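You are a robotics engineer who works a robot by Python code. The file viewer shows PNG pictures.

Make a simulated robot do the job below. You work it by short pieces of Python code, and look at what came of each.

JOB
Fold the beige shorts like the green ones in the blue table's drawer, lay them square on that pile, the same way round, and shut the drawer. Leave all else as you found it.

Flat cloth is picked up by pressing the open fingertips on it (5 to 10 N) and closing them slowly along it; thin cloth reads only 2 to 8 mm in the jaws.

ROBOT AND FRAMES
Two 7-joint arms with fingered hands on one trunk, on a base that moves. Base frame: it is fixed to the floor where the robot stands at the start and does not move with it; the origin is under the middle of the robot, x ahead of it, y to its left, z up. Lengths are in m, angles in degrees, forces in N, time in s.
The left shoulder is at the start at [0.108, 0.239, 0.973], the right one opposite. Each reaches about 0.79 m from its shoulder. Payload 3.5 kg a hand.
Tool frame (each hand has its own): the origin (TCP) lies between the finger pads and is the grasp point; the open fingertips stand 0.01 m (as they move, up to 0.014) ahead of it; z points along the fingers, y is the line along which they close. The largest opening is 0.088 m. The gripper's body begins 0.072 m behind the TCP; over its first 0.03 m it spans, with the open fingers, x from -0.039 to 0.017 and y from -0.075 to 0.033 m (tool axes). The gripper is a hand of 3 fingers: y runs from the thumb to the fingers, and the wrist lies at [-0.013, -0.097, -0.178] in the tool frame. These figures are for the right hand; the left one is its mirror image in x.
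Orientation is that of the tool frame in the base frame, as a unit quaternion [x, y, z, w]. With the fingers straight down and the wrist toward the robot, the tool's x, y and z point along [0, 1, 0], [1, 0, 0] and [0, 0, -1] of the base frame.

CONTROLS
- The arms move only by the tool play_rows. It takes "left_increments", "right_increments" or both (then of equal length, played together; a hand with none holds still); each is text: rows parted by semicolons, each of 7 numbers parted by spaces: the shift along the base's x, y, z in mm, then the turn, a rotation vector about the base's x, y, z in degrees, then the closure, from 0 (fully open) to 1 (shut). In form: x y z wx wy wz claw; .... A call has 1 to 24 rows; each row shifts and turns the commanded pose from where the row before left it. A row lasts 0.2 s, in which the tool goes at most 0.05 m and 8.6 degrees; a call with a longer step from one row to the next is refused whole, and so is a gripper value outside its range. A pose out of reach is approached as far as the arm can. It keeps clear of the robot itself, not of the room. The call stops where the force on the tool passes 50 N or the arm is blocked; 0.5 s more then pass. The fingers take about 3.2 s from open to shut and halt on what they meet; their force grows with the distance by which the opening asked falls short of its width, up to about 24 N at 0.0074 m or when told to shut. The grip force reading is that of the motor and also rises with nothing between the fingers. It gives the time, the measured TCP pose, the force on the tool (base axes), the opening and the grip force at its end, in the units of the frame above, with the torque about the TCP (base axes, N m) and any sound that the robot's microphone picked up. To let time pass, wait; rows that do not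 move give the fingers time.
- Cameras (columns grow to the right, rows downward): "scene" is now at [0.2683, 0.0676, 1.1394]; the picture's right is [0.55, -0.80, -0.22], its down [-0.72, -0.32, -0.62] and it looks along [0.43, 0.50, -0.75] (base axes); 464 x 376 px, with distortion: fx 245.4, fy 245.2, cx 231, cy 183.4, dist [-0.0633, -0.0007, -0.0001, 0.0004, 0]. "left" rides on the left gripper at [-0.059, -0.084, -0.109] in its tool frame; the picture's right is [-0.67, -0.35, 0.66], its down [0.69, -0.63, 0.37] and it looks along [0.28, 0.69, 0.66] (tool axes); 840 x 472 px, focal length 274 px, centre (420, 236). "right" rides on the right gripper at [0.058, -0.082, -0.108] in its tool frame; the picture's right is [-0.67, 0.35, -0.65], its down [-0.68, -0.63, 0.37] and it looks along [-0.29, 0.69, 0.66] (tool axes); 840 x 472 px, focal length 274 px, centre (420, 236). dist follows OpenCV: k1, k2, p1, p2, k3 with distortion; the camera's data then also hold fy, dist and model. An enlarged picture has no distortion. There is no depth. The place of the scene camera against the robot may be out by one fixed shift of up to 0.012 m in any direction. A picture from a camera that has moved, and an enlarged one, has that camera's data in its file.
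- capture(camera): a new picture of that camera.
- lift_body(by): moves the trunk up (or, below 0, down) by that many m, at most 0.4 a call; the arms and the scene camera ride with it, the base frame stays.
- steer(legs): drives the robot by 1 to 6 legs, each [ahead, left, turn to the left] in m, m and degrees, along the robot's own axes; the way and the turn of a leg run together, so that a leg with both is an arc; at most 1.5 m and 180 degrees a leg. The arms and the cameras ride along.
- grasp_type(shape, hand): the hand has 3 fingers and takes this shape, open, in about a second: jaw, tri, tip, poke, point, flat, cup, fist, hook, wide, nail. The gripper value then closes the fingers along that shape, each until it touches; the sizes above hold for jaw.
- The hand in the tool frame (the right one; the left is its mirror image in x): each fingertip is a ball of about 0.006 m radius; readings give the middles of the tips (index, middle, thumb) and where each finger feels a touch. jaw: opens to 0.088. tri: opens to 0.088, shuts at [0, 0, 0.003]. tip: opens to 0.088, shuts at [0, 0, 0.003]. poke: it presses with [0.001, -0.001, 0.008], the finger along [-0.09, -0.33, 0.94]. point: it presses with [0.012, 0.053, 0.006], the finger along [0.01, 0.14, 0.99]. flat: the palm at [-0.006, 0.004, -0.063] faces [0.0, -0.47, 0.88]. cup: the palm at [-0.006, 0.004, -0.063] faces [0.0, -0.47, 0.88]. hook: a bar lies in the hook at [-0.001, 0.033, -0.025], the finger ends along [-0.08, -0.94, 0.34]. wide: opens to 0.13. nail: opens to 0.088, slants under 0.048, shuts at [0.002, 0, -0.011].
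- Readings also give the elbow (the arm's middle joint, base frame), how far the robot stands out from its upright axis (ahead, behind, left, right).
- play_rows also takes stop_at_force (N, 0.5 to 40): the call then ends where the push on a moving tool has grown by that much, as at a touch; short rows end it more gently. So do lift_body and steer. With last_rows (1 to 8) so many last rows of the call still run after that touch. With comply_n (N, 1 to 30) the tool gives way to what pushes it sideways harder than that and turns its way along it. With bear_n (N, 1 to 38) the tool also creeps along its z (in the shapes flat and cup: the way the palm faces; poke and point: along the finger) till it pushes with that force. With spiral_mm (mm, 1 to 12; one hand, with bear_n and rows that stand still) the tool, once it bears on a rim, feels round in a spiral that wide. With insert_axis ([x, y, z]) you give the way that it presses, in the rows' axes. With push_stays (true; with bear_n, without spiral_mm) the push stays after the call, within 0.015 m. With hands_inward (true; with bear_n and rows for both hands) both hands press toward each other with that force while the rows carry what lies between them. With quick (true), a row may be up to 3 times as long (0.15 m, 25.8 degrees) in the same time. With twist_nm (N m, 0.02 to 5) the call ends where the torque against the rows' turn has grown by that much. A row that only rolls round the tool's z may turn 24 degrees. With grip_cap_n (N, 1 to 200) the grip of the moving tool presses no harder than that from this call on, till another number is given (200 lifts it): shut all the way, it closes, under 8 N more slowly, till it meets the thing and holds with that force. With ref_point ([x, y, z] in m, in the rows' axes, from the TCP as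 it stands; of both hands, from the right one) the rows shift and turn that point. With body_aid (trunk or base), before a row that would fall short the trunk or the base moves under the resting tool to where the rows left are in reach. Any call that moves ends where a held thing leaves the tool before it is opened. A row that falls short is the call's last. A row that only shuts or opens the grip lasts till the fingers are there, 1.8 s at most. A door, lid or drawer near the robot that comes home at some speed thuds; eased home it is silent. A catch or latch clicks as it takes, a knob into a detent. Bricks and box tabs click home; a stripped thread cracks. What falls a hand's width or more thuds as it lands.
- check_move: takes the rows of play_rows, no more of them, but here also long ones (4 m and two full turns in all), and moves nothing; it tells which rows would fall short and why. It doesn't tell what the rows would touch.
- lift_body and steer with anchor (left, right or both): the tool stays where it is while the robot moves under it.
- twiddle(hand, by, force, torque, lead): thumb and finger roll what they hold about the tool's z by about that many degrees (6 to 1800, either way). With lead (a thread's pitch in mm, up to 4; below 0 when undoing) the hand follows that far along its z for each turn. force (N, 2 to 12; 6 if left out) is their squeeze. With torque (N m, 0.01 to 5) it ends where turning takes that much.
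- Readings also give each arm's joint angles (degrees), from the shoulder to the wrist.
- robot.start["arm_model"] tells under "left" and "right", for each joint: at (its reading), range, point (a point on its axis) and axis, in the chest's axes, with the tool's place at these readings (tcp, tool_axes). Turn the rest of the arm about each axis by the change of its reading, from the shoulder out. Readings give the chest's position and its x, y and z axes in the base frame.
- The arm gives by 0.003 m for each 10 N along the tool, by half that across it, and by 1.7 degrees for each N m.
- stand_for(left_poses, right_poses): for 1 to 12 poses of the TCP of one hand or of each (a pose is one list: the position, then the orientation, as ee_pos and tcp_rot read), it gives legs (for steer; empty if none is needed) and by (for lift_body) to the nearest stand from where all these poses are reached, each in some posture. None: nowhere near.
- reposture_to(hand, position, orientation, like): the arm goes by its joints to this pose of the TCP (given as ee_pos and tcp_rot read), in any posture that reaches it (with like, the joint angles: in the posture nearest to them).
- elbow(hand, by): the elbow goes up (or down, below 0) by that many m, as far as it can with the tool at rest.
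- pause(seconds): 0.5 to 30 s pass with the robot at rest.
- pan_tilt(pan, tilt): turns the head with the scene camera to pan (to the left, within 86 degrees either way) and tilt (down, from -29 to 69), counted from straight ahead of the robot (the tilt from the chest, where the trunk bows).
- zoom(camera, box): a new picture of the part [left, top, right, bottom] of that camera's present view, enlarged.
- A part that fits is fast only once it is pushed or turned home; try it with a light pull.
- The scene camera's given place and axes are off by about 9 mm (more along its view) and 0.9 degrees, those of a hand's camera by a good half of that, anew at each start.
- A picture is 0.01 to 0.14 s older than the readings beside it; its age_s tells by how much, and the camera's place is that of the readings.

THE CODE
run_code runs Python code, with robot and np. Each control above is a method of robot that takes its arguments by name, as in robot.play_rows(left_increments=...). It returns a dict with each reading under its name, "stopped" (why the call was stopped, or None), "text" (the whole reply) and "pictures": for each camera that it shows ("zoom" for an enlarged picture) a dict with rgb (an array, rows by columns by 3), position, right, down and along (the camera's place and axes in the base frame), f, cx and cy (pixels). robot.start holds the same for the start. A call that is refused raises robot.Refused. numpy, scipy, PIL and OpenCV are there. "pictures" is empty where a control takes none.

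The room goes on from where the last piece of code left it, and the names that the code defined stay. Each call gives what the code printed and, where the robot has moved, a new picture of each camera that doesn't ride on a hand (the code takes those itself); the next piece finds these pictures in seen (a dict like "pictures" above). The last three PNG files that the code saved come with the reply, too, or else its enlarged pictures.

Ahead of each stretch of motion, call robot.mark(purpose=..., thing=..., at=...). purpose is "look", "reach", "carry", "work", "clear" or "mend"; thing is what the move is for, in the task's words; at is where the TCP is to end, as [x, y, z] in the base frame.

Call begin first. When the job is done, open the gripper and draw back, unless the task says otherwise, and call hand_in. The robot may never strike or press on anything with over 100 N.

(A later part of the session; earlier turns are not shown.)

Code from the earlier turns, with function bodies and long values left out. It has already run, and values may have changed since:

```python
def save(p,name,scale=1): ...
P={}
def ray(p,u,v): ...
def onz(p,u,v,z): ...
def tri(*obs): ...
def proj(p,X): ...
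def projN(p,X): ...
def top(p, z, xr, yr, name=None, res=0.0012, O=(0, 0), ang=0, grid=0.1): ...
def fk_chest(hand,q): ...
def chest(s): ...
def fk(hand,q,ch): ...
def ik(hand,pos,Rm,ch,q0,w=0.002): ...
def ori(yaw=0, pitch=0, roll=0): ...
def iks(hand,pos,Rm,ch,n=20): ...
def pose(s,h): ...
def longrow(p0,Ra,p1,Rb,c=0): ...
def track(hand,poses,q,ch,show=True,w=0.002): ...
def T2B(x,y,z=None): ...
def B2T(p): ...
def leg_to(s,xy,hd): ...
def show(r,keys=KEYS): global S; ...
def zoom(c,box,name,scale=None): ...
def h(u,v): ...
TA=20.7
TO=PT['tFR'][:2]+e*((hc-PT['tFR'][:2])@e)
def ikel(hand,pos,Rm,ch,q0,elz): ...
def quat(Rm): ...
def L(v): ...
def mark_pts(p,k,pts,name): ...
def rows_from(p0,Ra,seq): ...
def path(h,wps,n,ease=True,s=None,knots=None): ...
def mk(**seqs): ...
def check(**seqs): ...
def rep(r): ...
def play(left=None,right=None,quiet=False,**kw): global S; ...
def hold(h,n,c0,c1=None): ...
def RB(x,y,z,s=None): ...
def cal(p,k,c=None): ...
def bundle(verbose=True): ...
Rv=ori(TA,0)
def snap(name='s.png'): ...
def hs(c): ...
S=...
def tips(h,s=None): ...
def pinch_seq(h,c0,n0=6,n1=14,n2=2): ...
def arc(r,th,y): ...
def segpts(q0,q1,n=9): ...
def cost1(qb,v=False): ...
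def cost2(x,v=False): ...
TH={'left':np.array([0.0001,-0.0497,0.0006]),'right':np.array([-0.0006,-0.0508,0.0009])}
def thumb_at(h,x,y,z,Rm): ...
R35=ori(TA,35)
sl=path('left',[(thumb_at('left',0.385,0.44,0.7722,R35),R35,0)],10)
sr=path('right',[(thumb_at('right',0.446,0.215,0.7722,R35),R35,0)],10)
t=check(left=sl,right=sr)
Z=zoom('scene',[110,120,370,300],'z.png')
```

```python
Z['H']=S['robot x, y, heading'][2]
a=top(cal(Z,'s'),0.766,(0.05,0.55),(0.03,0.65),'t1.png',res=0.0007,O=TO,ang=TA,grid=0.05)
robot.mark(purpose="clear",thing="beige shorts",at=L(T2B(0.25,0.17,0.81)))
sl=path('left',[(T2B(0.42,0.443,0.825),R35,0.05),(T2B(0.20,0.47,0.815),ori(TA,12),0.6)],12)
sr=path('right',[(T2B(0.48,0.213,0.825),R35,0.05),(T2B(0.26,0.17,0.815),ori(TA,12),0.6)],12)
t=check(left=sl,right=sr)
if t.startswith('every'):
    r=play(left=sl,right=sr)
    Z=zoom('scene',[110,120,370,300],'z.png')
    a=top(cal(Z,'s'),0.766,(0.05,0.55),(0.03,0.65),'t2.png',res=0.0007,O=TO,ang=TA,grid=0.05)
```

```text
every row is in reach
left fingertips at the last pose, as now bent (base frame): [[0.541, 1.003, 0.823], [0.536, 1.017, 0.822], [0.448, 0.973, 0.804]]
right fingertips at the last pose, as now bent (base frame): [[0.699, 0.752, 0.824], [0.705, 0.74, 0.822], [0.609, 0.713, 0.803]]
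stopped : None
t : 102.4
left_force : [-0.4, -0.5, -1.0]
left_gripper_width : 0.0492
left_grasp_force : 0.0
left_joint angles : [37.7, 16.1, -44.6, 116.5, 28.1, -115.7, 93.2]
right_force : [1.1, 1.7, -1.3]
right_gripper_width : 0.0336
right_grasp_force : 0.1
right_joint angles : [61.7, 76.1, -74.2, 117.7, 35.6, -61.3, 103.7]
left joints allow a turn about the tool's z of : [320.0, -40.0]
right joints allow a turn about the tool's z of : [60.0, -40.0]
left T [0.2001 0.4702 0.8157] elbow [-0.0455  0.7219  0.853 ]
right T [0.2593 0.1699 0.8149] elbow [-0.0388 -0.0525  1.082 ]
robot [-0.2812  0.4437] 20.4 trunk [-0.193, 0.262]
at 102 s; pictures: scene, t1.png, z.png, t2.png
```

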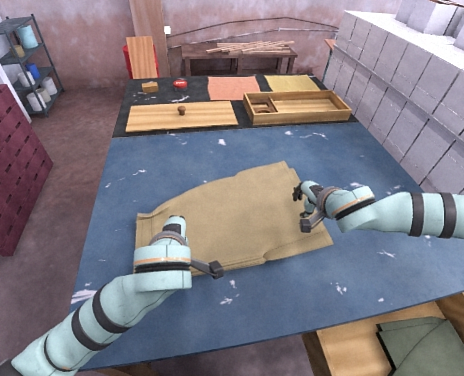

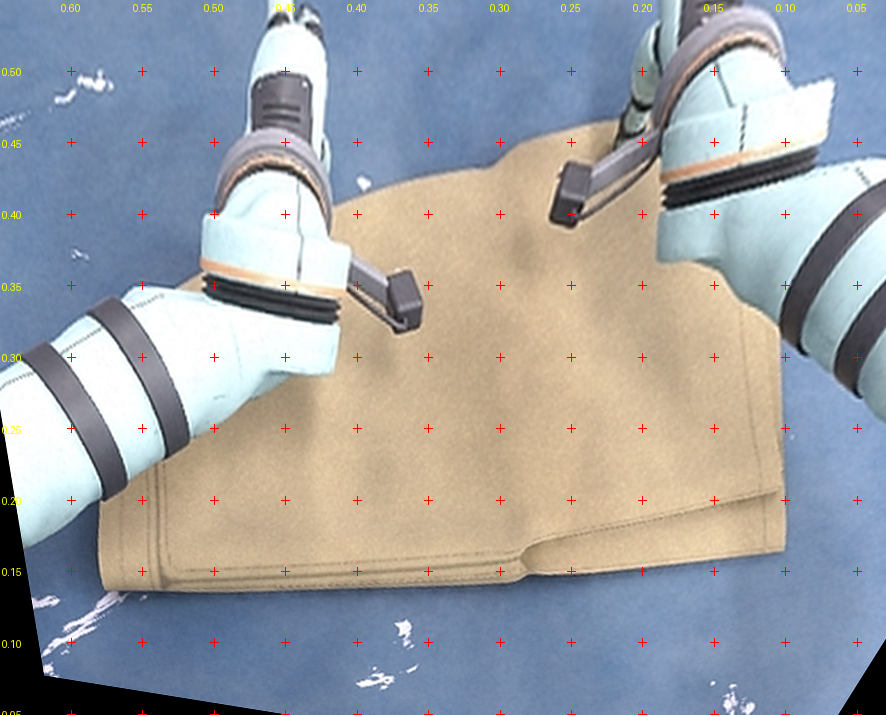

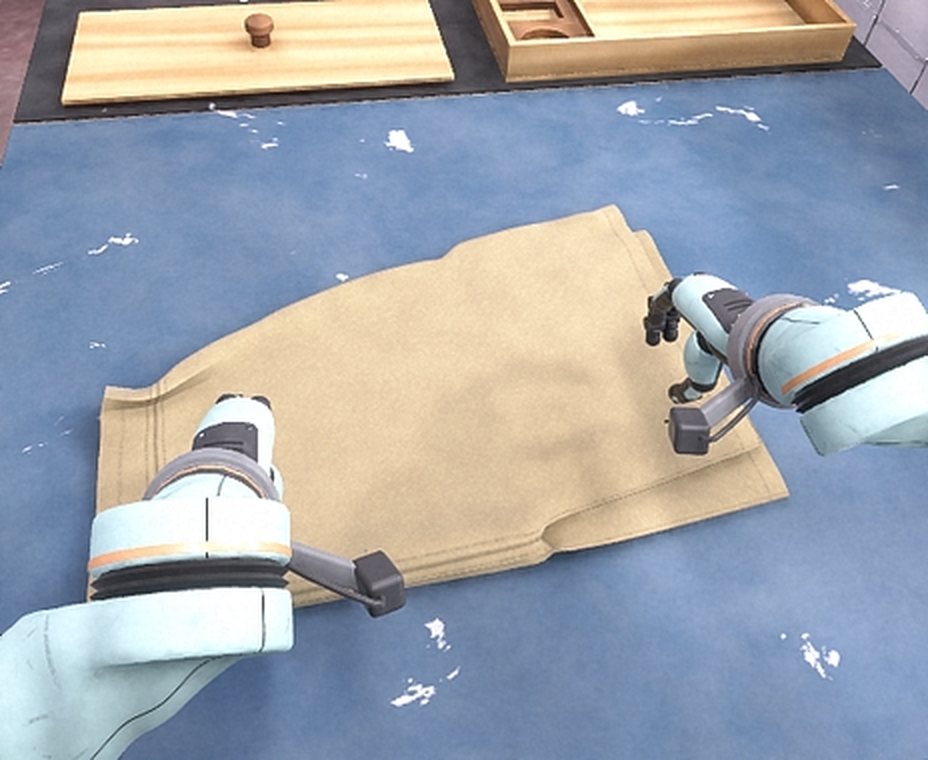

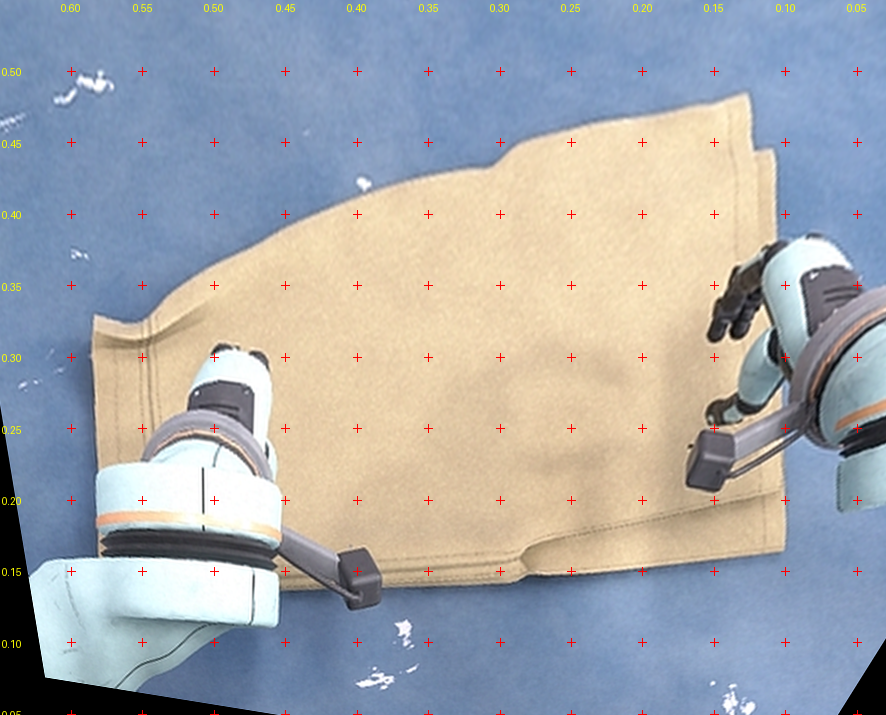

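```python
Zl=zoom('left',[250,100,610,380],'zl.png')
robot.mark(purpose="mend",thing="top half of the beige shorts",at=L(T2B(0.225,0.16,0.773)))
sl=path('left',[(T2B(0.215,0.45,0.79),Rv,0.6),(T2B(0.215,0.45,0.7730),Rv,0.6)],7)
sr=path('right',[(T2B(0.265,0.16,0.79),Rv,0.6),(T2B(0.265,0.16,0.7730),Rv,0.6)],7)
r=play(left=sl,right=sr);print(tips('left'));print(tips('right'))
sl=path('left',[(T2B(0.203,0.45,0.7730),Rv,0.6)],5)
sr=path('right',[(T2B(0.246,0.159,0.7730),Rv,0.6)],5)
r=play(left=sl,right=sr);print(tips('left'));print(tips('right'))
Z=zoom('scene',[110,120,370,300],'z.png')
a=top(cal(Z,'s'),0.766,(0.05,0.55),(0.03,0.65),'t2.png',res=0.0007,O=TO,ang=TA,grid=0.05)
```

```text
stopped : None
t : 104.7
left_force : [2.3, -0.3, 2.8]
left_gripper_width : 0.0352
left_grasp_force : 0.1
left_joint angles : [43.2, 13.5, -43.8, 102.3, 39.3, -113.9, 93.7]
right_force : [2.4, 1.2, 2.3]
right_gripper_width : 0.0347
right_grasp_force : 0.1
right_joint angles : [66.4, 71.4, -79.3, 106.1, 52.8, -56.6, 89.1]
left joints allow a turn about the tool's z of : [300.0, -40.0]
right joints allow a turn about the tool's z of : [70.0, -20.0]
left T [0.2146 0.4502 0.774 ] elbow [-0.021   0.7019  0.868 ]
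right T [0.2644 0.1603 0.7742] elbow [-0.0153 -0.0357  1.079 ]
robot [-0.2812  0.4437] 20.4 trunk [-0.193, 0.262]
[[0.239  0.4457 0.7714]
 [0.2383 0.4595 0.7708]
 [0.1906 0.451  0.7707]]
[[0.2883 0.165  0.7709]
 [0.2879 0.1524 0.7707]
 [0.2404 0.1603 0.7712]]
stopped : None
t : 106.2
left_force : [4.0, 0.1, 5.1]
left_gripper_width : 0.0352
left_grasp_force : 0.1
left_joint angles : [41.7, 13.1, -44.2, 104.4, 38.7, -115.5, 94.5]
right_force : [2.4, 2.6, 4.5]
right_gripper_width : 0.0352
right_grasp_force : 0.2
right_joint angles : [64.3, 73.7, -78.7, 110.0, 50.3, -57.0, 91.8]
left joints allow a turn about the tool's z of : [310.0, -40.0]
right joints allow a turn about the tool's z of : [70.0, -30.0]
left T [0.2035 0.4501 0.7736] elbow [-0.0286  0.7016  0.863 ]
right T [0.247  0.1589 0.7736] elbow [-0.027  -0.0441  1.08  ]
robot [-0.2812  0.4437] 20.4 trunk [-0.193, 0.262]
[[0.2253 0.4449 0.7703]
 [0.2277 0.459  0.7698]
 [0.1793 0.4498 0.7712]]
[[0.2709 0.1637 0.7705]
 [0.2709 0.1499 0.7691]
 [0.2232 0.1591 0.772 ]]
at 106 s; pictures: scene, zl.png, z.png, t2.png
```

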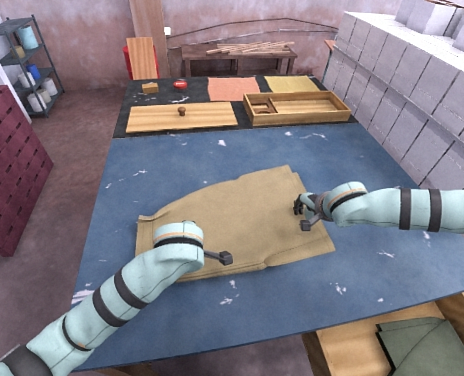

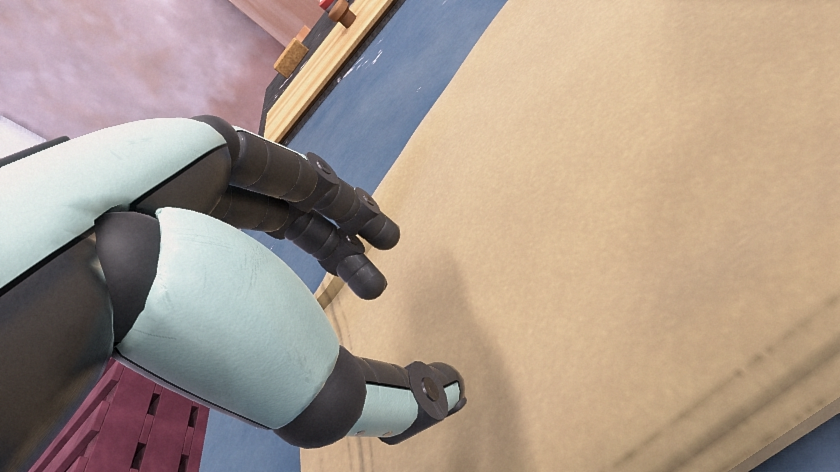

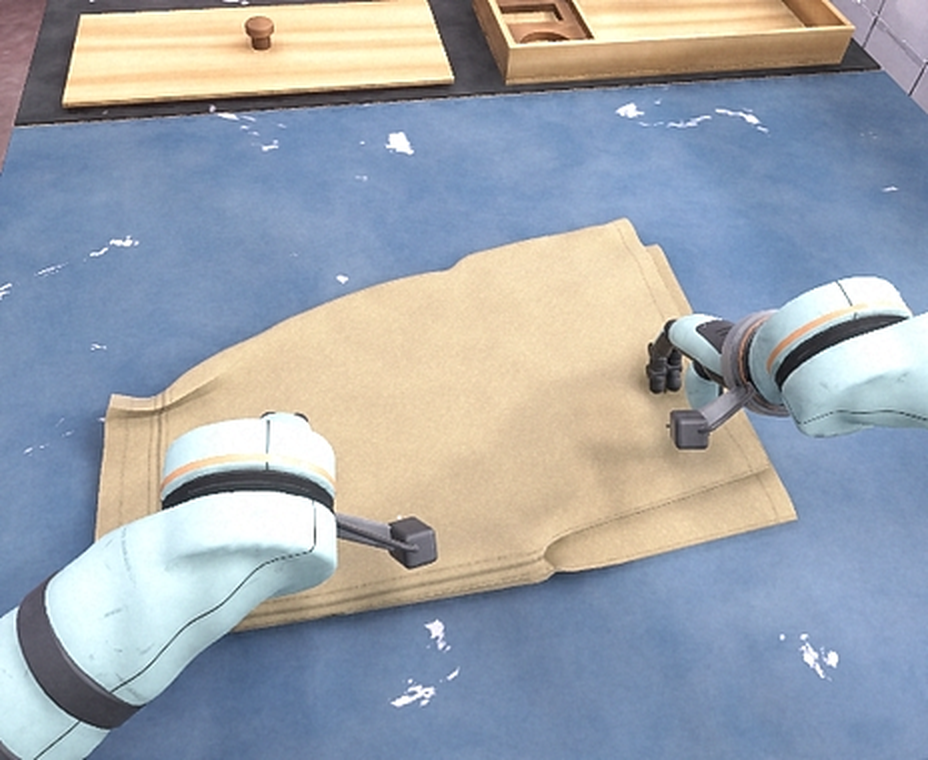

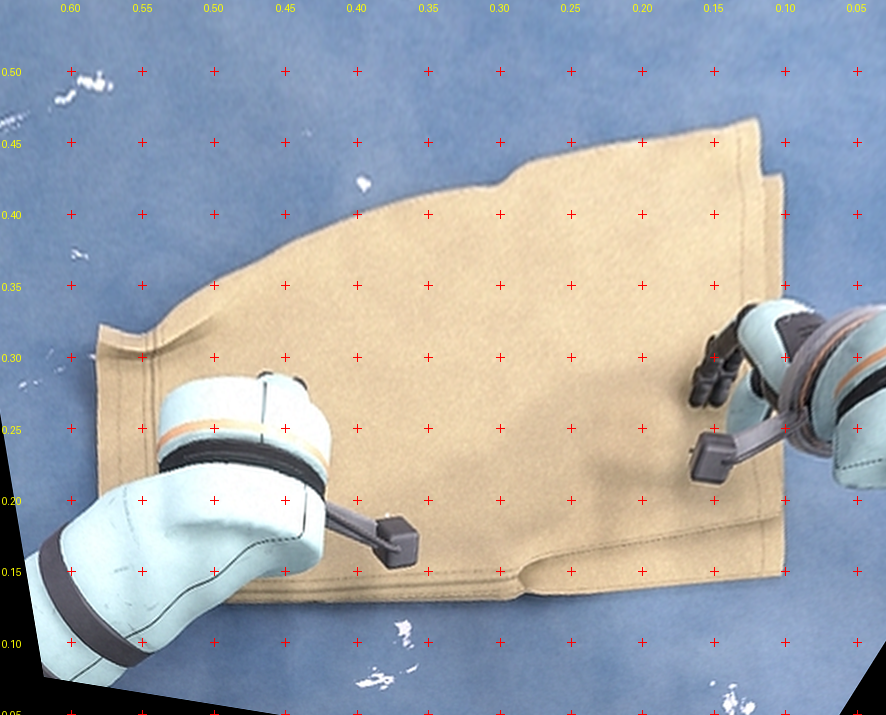

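```python
ch=chest(S)
RL=ori(TA-90,0);RR=ori(TA+90,0)
print('left');_=track('left',[(T2B(0.10,0.302,z),RL) for z in (0.81,0.772,0.9,1.06)],np.array([60,40,-60,90,20,-60,120.]),ch)
print('right');_=track('right',[(T2B(0.285,0.302,z),RR) for z in (0.81,0.772,0.9,1.06)],np.array([66,60,-70,80,90,-60,20.]),ch)
robot.mark(purpose="carry",thing="halved beige shorts",at=L(T2B(0.167,0.159,0.773)))
sl=path('left',[(T2B(0.1235,0.45,0.7730),Rv,0.6)],12)
sr=path('right',[(T2B(0.167,0.159,0.7730),Rv,0.6)],12)
t=check(left=sl,right=sr)
if t.startswith('every'):
    r=play(left=sl,right=sr)
    Z=zoom('scene',[110,150,380,340],'z.png')
    a=top(cal(Z,'s'),0.766,(0.0,0.5),(0.03,0.65),'t2.png',res=0.0007,O=TO,ang=TA,grid=0.05)
```

```text
left
[0.46  0.798 0.81 ] [ 72.  19. -70.  97.  83. -66.  16.] e 0.000 a 0.0 elbow [0.3031 1.1469 0.9845]
[0.46  0.798 0.772] [ 69.  18. -71.  93.  80. -62.  11.] e 0.000 a 0.0 elbow [0.2932 1.1411 0.9635]
[0.46  0.798 0.9  ] [ 83.  23. -66. 102.  94. -72.  23.] e 0.000 a 0.0 elbow [0.3245 1.1552 1.0462]
[0.46  0.798 1.06 ] [102.  27. -57. 100. 117. -81.  29.] e 0.000 a 0.0 elbow [0.3363 1.1496 1.1577]
right
[0.633 0.863 0.81 ] [ 65.  44. -52.  72. 123. -81. -38.] e 0.000 a 0.0 elbow [0.4975 0.5547 1.0077]
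[0.633 0.863 0.772] [ 63.  41. -52.  67. 121. -78. -43.] e 0.000 a 0.0 elbow [0.4908 0.5629 0.9892]
[0.633 0.863 0.9  ] [ 73.  50. -52.  77. 130. -87. -29.] e 0.000 a 0.0 elbow [0.5102 0.545  1.0561]
[0.633 0.863 1.06 ] [  91.   54.  -52.   74.  147. -101.  -16.] e 0.000 a 0.0 elbow [0.5183 0.5566 1.1465]
every row is in reach
left fingertips at the last pose, as now bent (base frame): [[0.451, 0.947, 0.768], [0.448, 0.961, 0.767], [0.406, 0.936, 0.77]]
right fingertips at the last pose, as now bent (base frame): [[0.593, 0.701, 0.768], [0.598, 0.687, 0.767], [0.55, 0.679, 0.769]]
stopped : None
t : 109.1
left_force : [4.3, 2.0, 4.0]
left_gripper_width : 0.0352
left_grasp_force : 0.0
left_joint angles : [30.4, 10.4, -48.0, 118.1, 35.4, -127.6, 100.4]
right_force : [3.6, 1.4, 3.2]
right_gripper_width : 0.0288
right_grasp_force : 2.2
right_joint angles : [57.7, 81.6, -79.1, 126.9, 41.0, -63.0, 104.1]
left joints allow a turn about the tool's z of : [330.0, -30.0]
right joints allow a turn about the tool's z of : [50.0, -40.0]
left T [0.1234 0.4497 0.7734] elbow [-0.0853  0.6984  0.831 ]
right T [0.1661 0.1595 0.7731] elbow [-0.065  -0.0682  1.09  ]
robot [-0.2812  0.4437] 20.4 trunk [-0.193, 0.262]
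at 109 s; pictures: scene, z.png, t2.png
```

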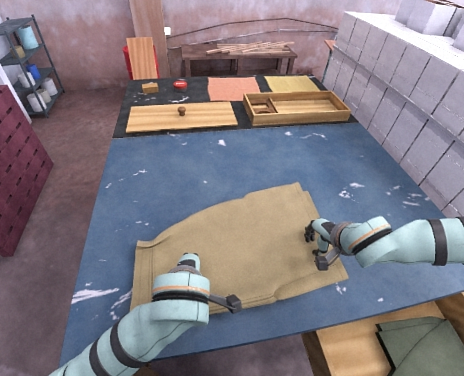

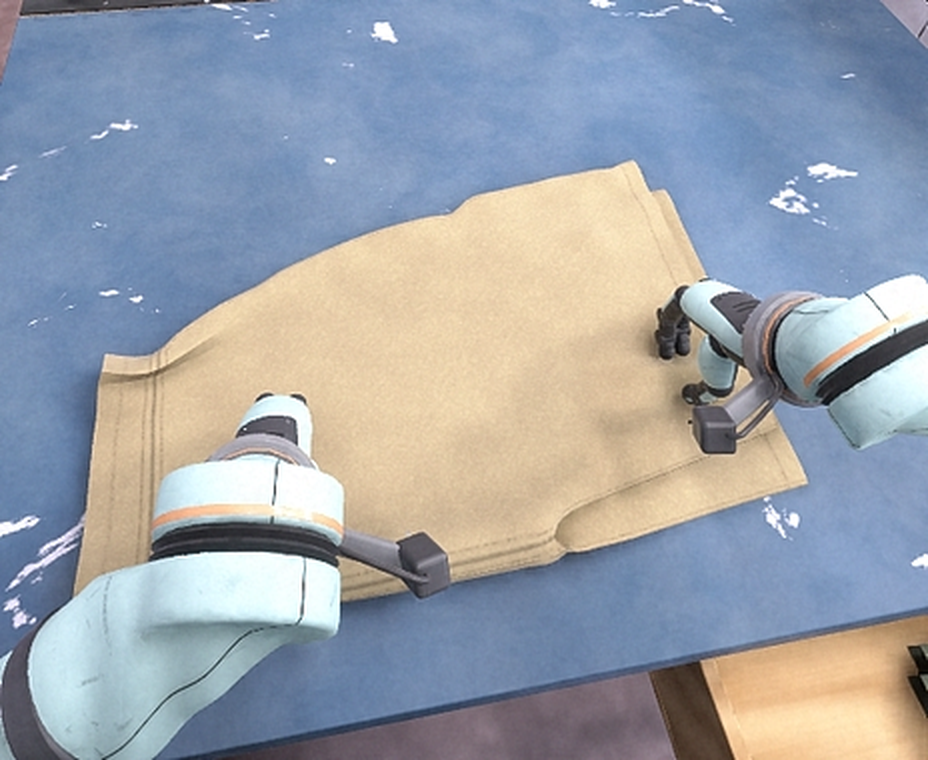

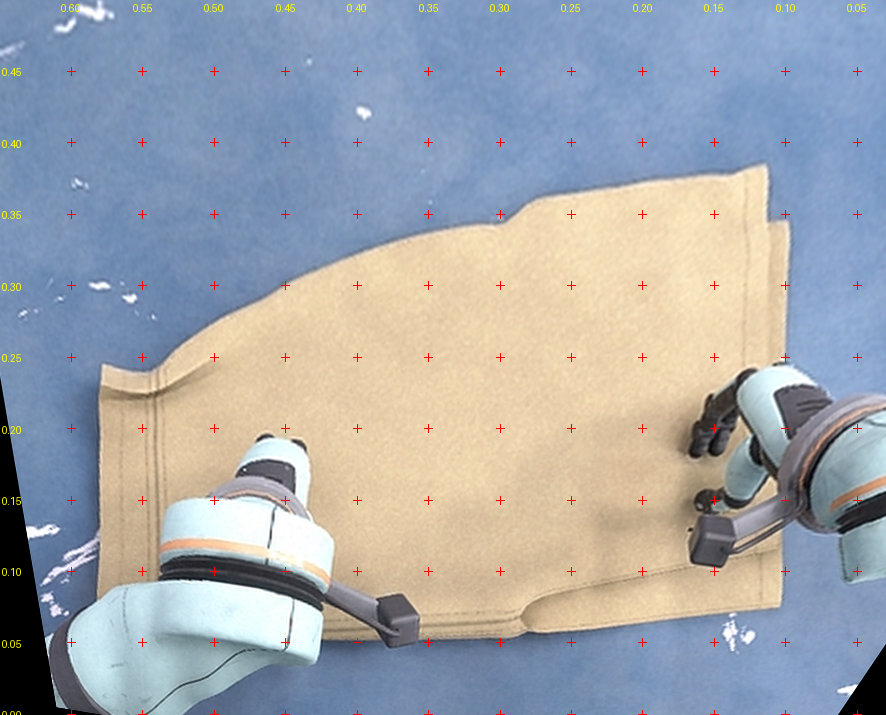

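```python
yf=0.302;CL=0.2
robot.mark(purpose="reach",thing="cross-fold line of the beige shorts",at=L(T2B(0.288,yf,0.774)))
sl=path('left',[(T2B(0.1234,0.447,0.797),ori(TA-4,0),0.55),(T2B(0.11,0.33,0.805),ori(TA-78,0),0.25),(T2B(0.108,yf,0.785),RL,CL)],20)
sr=path('right',[(T2B(0.168,0.162,0.797),ori(TA+4,0),0.55),(T2B(0.275,0.28,0.805),ori(TA+78,0),0.25),(T2B(0.288,yf,0.785),RR,CL)],20)
t=check(left=sl,right=sr)
t2=check(left=sl+[(T2B(0.108,yf,0.9),RL,1),(T2B(0.108,yf,1.06),RL,1)],right=sr+[(T2B(0.288,yf,0.9),RR,1),(T2B(0.288,yf,1.06),RR,1)])
if t.startswith('every'):
    r=play(left=sl,right=sr);print(tips('left'));print(tips('right'))
    P['s13']=snap();pr=hs('right');pl=hs('left')
```

```text
every row is in reach
left fingertips at the last pose, as now bent (base frame): [[0.47, 0.777, 0.78], [0.483, 0.782, 0.78], [0.458, 0.823, 0.78]]
right fingertips at the last pose, as now bent (base frame): [[0.624, 0.88, 0.78], [0.637, 0.886, 0.78], [0.64, 0.849, 0.782]]
every row is in reach
left fingertips at the last pose, as now bent (base frame): [[0.47, 0.777, 1.055], [0.483, 0.782, 1.055], [0.458, 0.823, 1.055]]
right fingertips at the last pose, as now bent (base frame): [[0.624, 0.88, 1.055], [0.637, 0.886, 1.055], [0.64, 0.849, 1.057]]
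stopped : None
t : 113.6
left_force : [0.9, -1.5, -0.7]
left_gripper_width : 0.0706
left_grasp_force : 0.0
left_joint angles : [57.9, 11.3, -56.5, 92.9, 77.8, -80.2, 8.7]
right_force : [1.8, -0.6, -0.4]
right_gripper_width : 0.0711
right_grasp_force : 0.1
right_joint angles : [75.9, 48.2, -76.9, 69.9, 137.0, -62.6, -52.3]
left joints allow a turn about the tool's z of : [90.0, -80.0]
right joints allow a turn about the tool's z of : [30.0, -50.0]
left T [0.1078 0.3017 0.783 ] elbow [0.0315 0.6682 0.9161]
right T [0.2877 0.3015 0.7837] elbow [0.0632 0.0618 1.054 ]
robot [-0.2812  0.4437] 20.4 trunk [-0.193, 0.262]
[[0.1024 0.261  0.7796]
 [0.1162 0.2613 0.7797]
 [0.1088 0.3429 0.7807]]
[[0.2828 0.3425 0.7799]
 [0.298  0.3429 0.7803]
 [0.287  0.259  0.7809]]
at 114 s; pictures: scene, s.png, r.png, l.png
```

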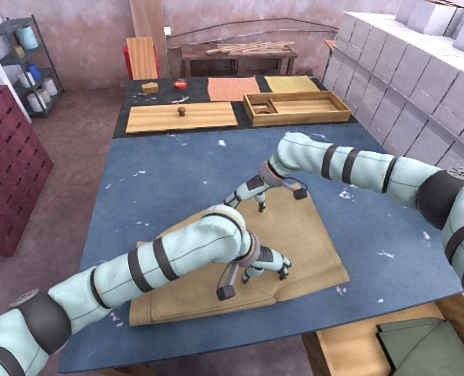

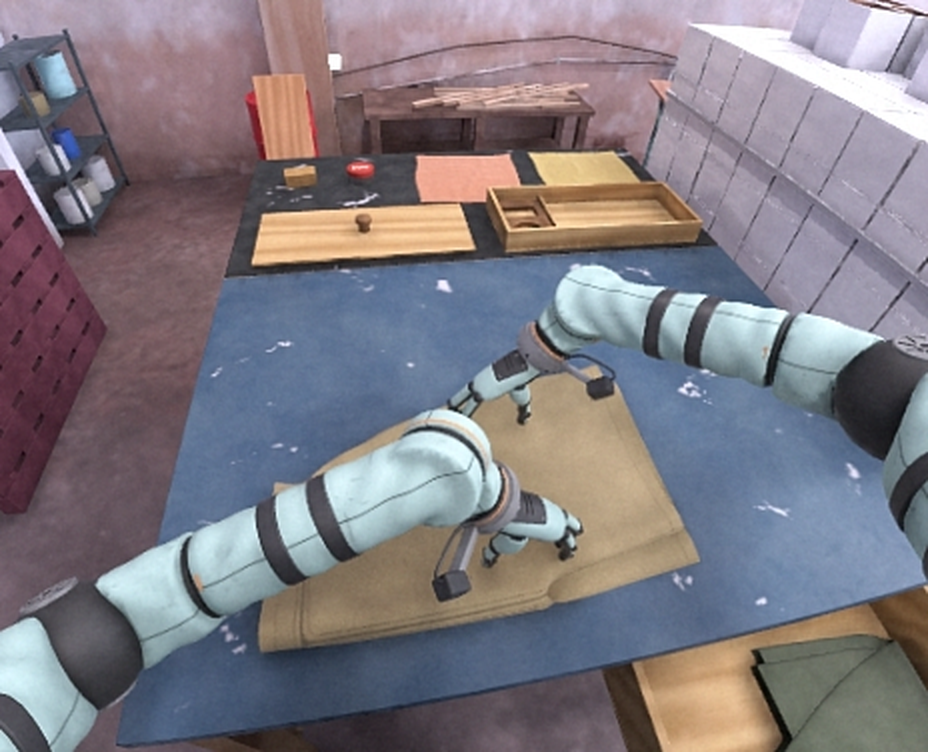

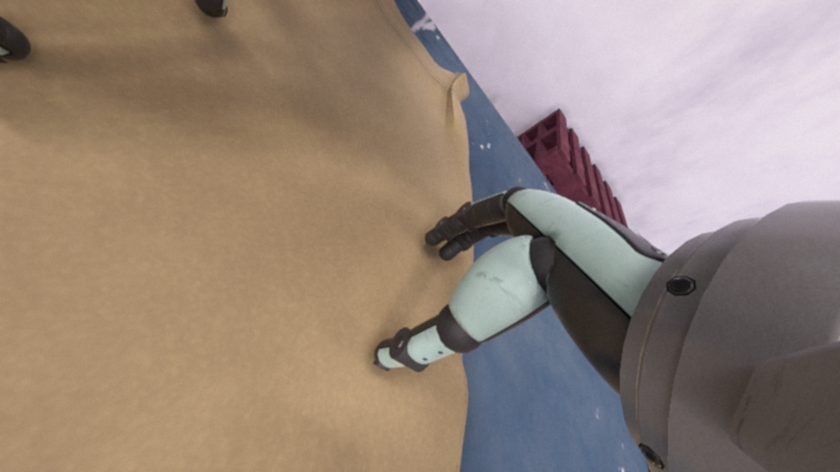

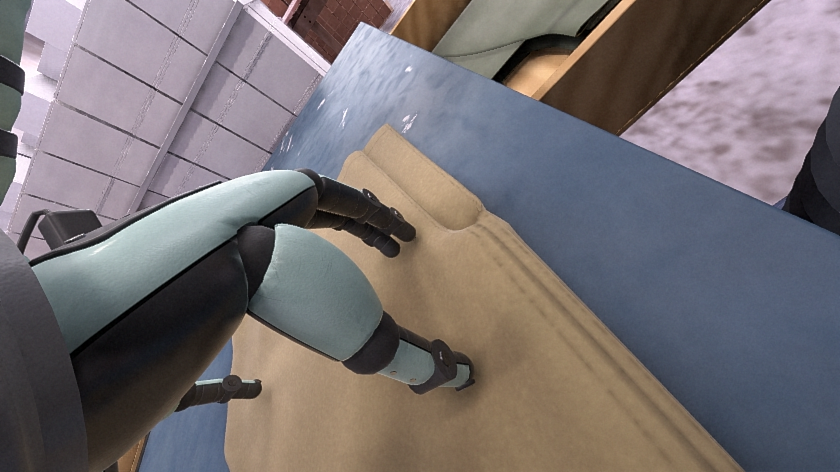

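```python
robot.mark(purpose="work",thing="pinch the cross-fold line of the beige shorts",at=L(T2B(0.288,yf,0.772)))
def dn(h,x,Rm): return [(T2B(x,yf,z),Rm,CL) for z in (0.780,0.777)]
r=play(left=dn('left',0.108,RL),right=dn('right',0.288,RR),quiet=True)
r=play(left=pinch_seq('left',CL,5,17,2),right=pinch_seq('right',CL,5,17,2),bear_n=7)
print(tips('left'));print(tips('right'))
Z=zoom('scene',[110,150,380,340],'z.png');Zr=zoom('right',[0,0,620,472],'zr.png');Zl=zoom('left',[200,60,700,472],'zl.png')
```

```text
stopped : None
t : 123.3
left_force : [1.0, -1.5, 6.7]
left_mean force : [0.27, -1.5, 5.91]
left_gripper_width : 0.0103
left_grasp_force : 24.2
left_joint angles : [56.6, 11.3, -56.7, 91.9, 76.9, -78.2, 6.4]
right_force : [0.4, 1.0, 7.9]
right_mean force : [1.39, 0.49, 6.36]
right_gripper_width : 0.0106
right_grasp_force : 24.4
right_joint angles : [75.6, 47.0, -78.0, 67.9, 137.9, -61.5, -54.6]
left joints allow a turn about the tool's z of : [90.0, -80.0]
right joints allow a turn about the tool's z of : [30.0, -50.0]
left T [0.1069 0.3027 0.7723] elbow [0.0268 0.67   0.91  ]
right T [0.2882 0.303  0.7721] elbow [0.065  0.0665 1.048 ]
robot [-0.2812  0.4437] 20.4 trunk [-0.193, 0.262]
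[[0.1052 0.2927 0.7707]
 [0.1159 0.2928 0.77  ]
 [0.1079 0.3087 0.7713]]
[[0.283  0.3129 0.7701]
 [0.2962 0.3128 0.7695]
 [0.2873 0.2957 0.772 ]]
at 123 s; pictures: scene, z.png, zr.png, zl.png
```

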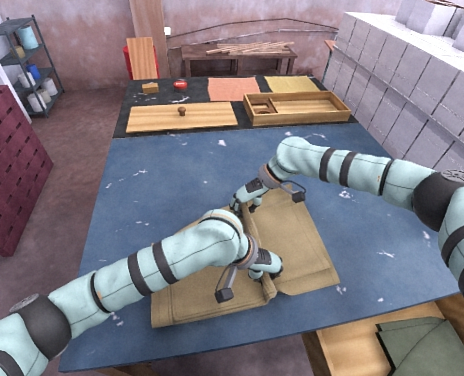

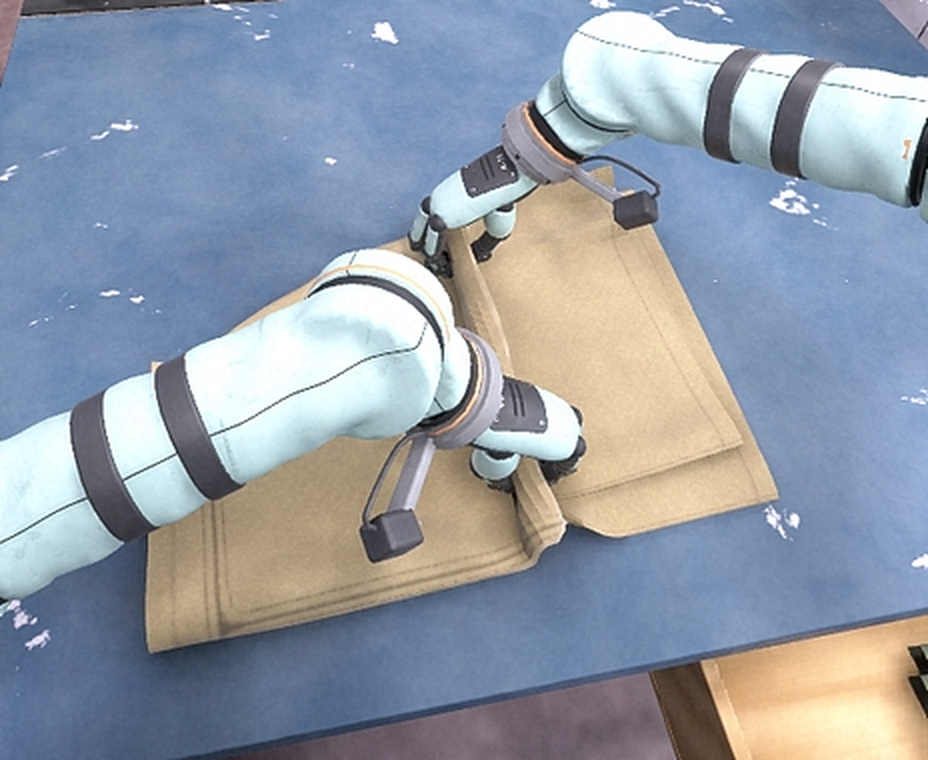

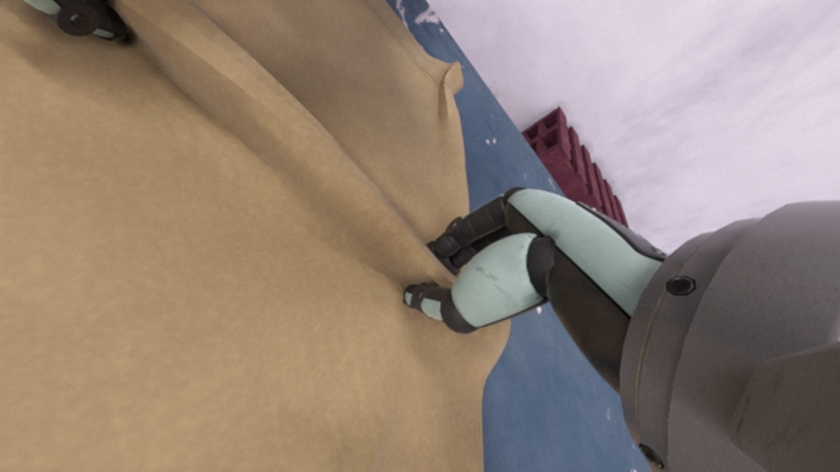

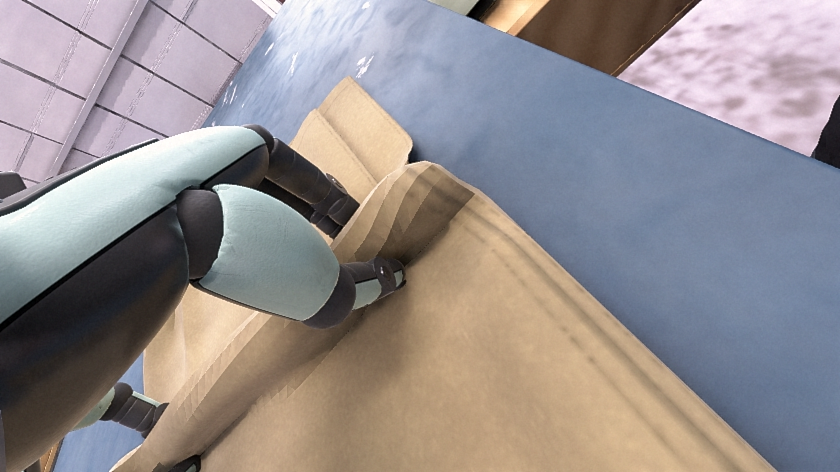

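```python
robot.mark(purpose="work",thing="fold the beige shorts crosswise",at=L(T2B(0.288,yf,1.05)))
sl=path('left',[(T2B(0.107,yf,0.89),RL,1)],11)
sr=path('right',[(T2B(0.288,yf,0.89),RR,1)],11)
r=play(left=sl,right=sr)
P['s14']=snap();pr=hs('right');pl=hs('left')
```

```text
stopped : None
t : 126.0
left_force : [1.6, 0.0, -2.5]
left_gripper_width : 0.0062
left_grasp_force : 23.7
left_joint angles : [69.5, 14.0, -52.1, 100.6, 89.8, -90.5, 23.0]
right_force : [1.3, 1.2, -0.8]
right_gripper_width : 0.0048
right_grasp_force : 23.8
right_joint angles : [86.2, 55.8, -77.4, 78.3, 142.6, -68.8, -42.3]
left joints allow a turn about the tool's z of : [100.0, -100.0]
right joints allow a turn about the tool's z of : [40.0, -60.0]
left T [0.1079 0.3017 0.886 ] elbow [0.07   0.6654 0.971 ]
right T [0.2883 0.3011 0.8866] elbow [0.0628 0.0438 1.115 ]
robot [-0.2812  0.4437] 20.4 trunk [-0.193, 0.262]
at 126 s; pictures: scene, s.png, r.png, l.png
```

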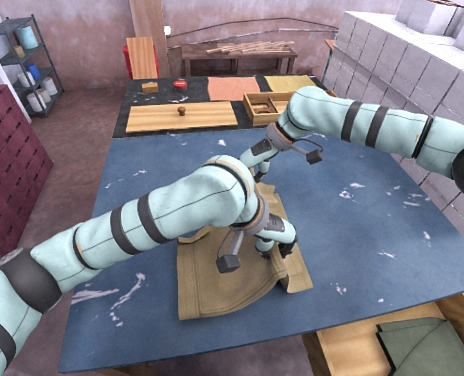

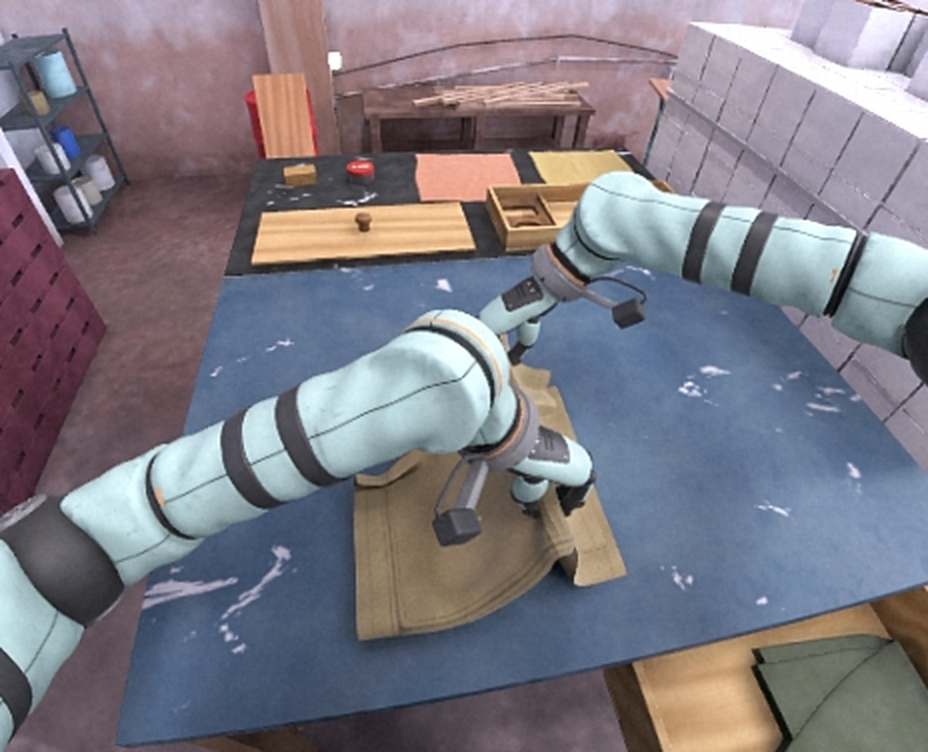

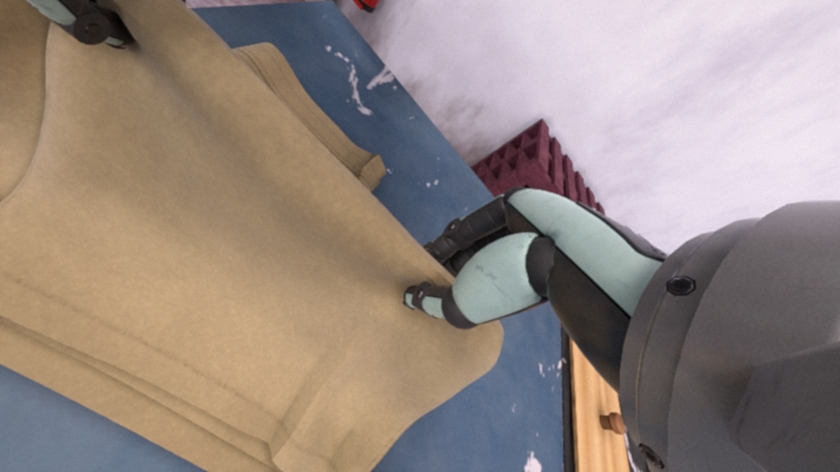

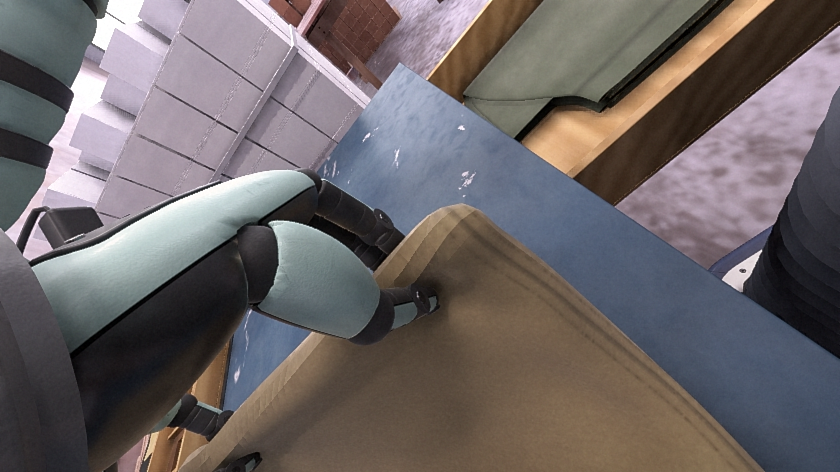

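```python
sl=path('left',[(T2B(0.107,yf,1.06),RL,1)],13)
sr=path('right',[(T2B(0.288,yf,1.06),RR,1)],13)
t=check(left=sl,right=sr)
if t.startswith('every'):
    r=play(left=sl,right=sr)
    P['s15']=snap();pr=hs('right');pl=hs('left')
```

```text
every row is in reach
left fingertips at the last pose, as now bent (base frame): [[0.464, 0.79, 1.057], [0.478, 0.795, 1.057], [0.463, 0.807, 1.059]]
right fingertips at the last pose, as now bent (base frame): [[0.627, 0.871, 1.056], [0.641, 0.877, 1.056], [0.638, 0.858, 1.057]]
stopped : None
t : 129.5
left_force : [1.3, 0.4, -0.9]
left_gripper_width : 0.0062
left_grasp_force : 24.3
left_joint angles : [92.7, 18.5, -43.7, 98.3, 113.7, -99.3, 34.7]
right_force : [0.5, 0.6, -1.9]
right_gripper_width : 0.0048
right_grasp_force : 23.8
right_joint angles : [99.9, 58.5, -68.5, 74.7, 153.9, -91.9, -24.4]
left joints allow a turn about the tool's z of : [70.0, -110.0]
right joints allow a turn about the tool's z of : [180.0, -20.0]
left T [0.1072 0.3021 1.0596] elbow [0.1087 0.6518 1.1   ]
right T [0.2879 0.3015 1.0598] elbow [0.0606 0.0521 1.186 ]
robot [-0.2812  0.4437] 20.4 trunk [-0.193, 0.262]
at 130 s; pictures: scene, s.png, r.png, l.png
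```

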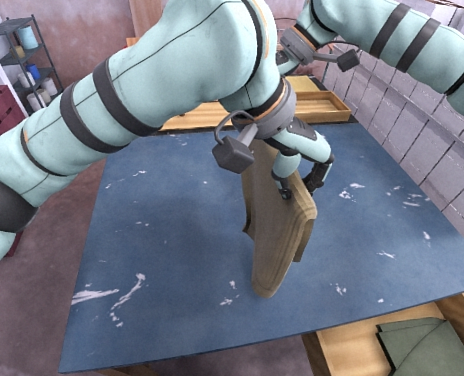

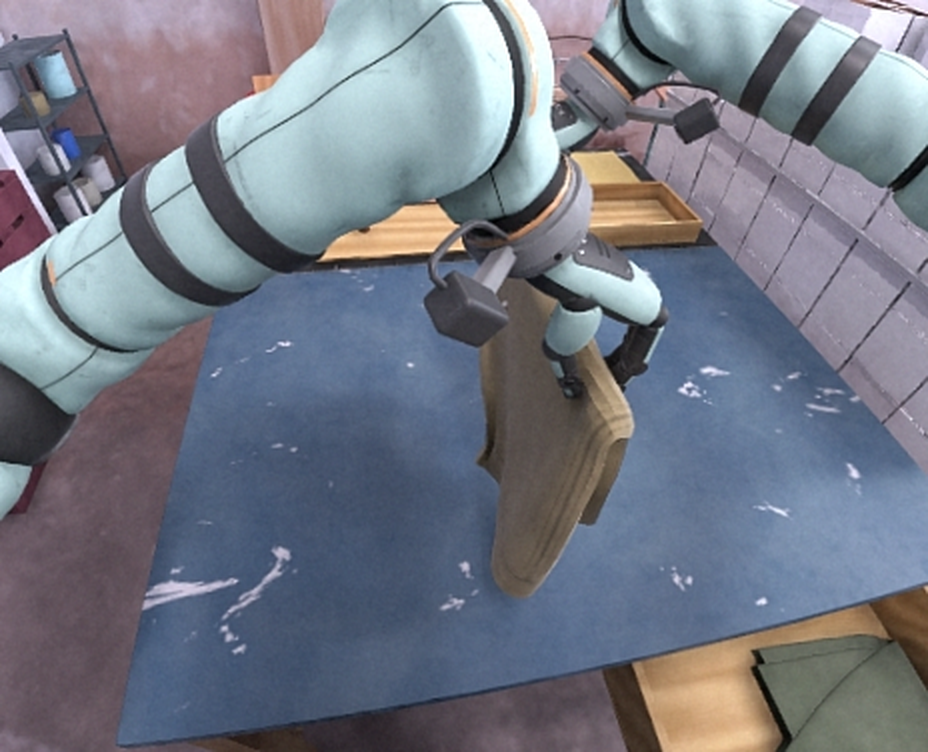

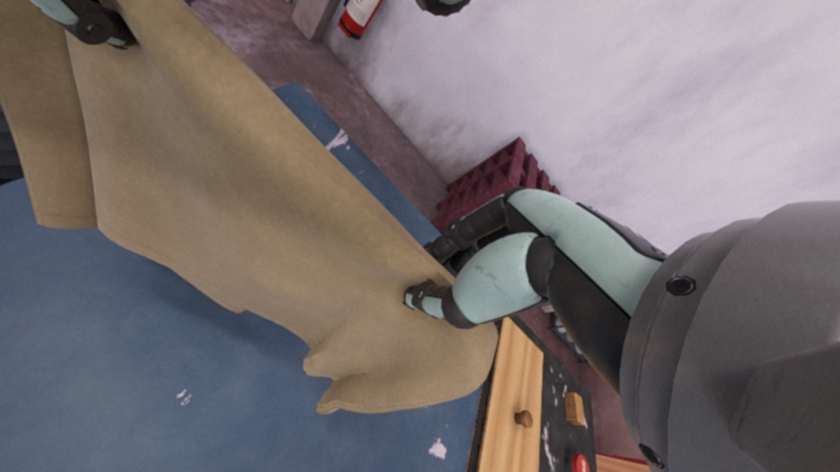

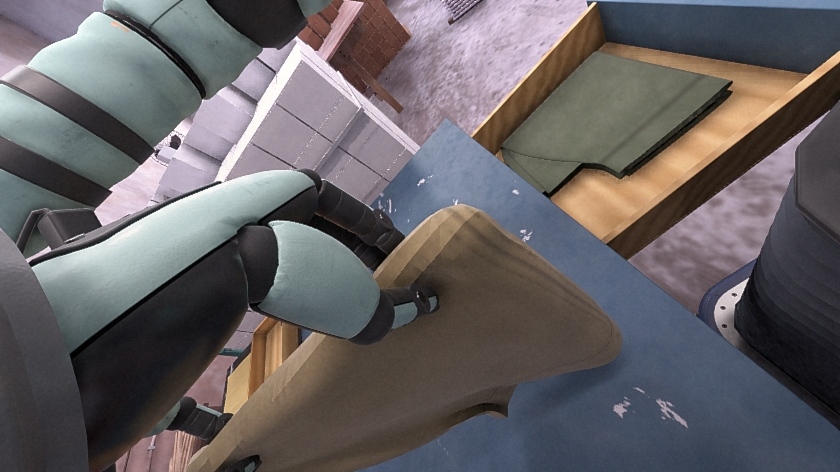

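```python
Zr=zoom('right',[0,100,520,440],'zr.png');Zl=zoom('left',[380,180,680,472],'zl.png');Z=zoom('scene',[220,160,340,310],'z.png')
ps=cal(P['s15'],'s');pr_=cal(pr,'r');pl_=cal(pl,'l')
print('waist near corner',[ (B2T(X),e) for X,e in [tri((ps,*h(517,595)),(pl_,620,350))]])
print('waist far corner',[ (B2T(X),e) for X,e in [tri((ps,*h(477,462)),(pl_,508,416))]])
print('lower leg inner hem',[ (B2T(X),e) for X,e in [tri((ps,*h(594,523)),(pr_,37,223))]])
def ony(p,u,v,y):
    o,d=ray(p,u,v);ot=B2T(o);dt=B2T(o+d)-ot;return ot+dt*(y-ot[1])/dt[1]
for n,uv in [('top leg inner',(98,228)),('wave',(240,311)),('pleat',(305,370)),('corner',(320,412)),('ridge far end',(497,335))]:
    print(n,ony(pr_,*uv,0.295),ony(pr_,*uv,0.28))
```

```text
waist near corner [(array([0.068, 0.327, 0.782]), [0.0053813981568555025, 0.0053813981568552344])]
waist far corner [(array([0.2022, 0.3373, 0.8267]), [0.00299959777201152, 0.002999597772011211])]
lower leg inner hem [(array([0.0897, 0.2537, 0.8768]), [0.00041418756045447135, 0.00041418756045444945])]
top leg inner [0.0698 0.295  0.7677] [0.0964 0.28   0.8388]
wave [0.2303 0.295  0.8257] [0.229  0.28   0.8867]
pleat [0.3413 0.295  0.7789] [0.3207 0.28   0.8481]
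corner [0.4699 0.295  0.5846] [0.427  0.28   0.6875]
ridge far end [0.3311 0.295  1.0839] [0.3123 0.28   1.1001]
at 133 s; pictures: zr.png, zl.png, z.png
```

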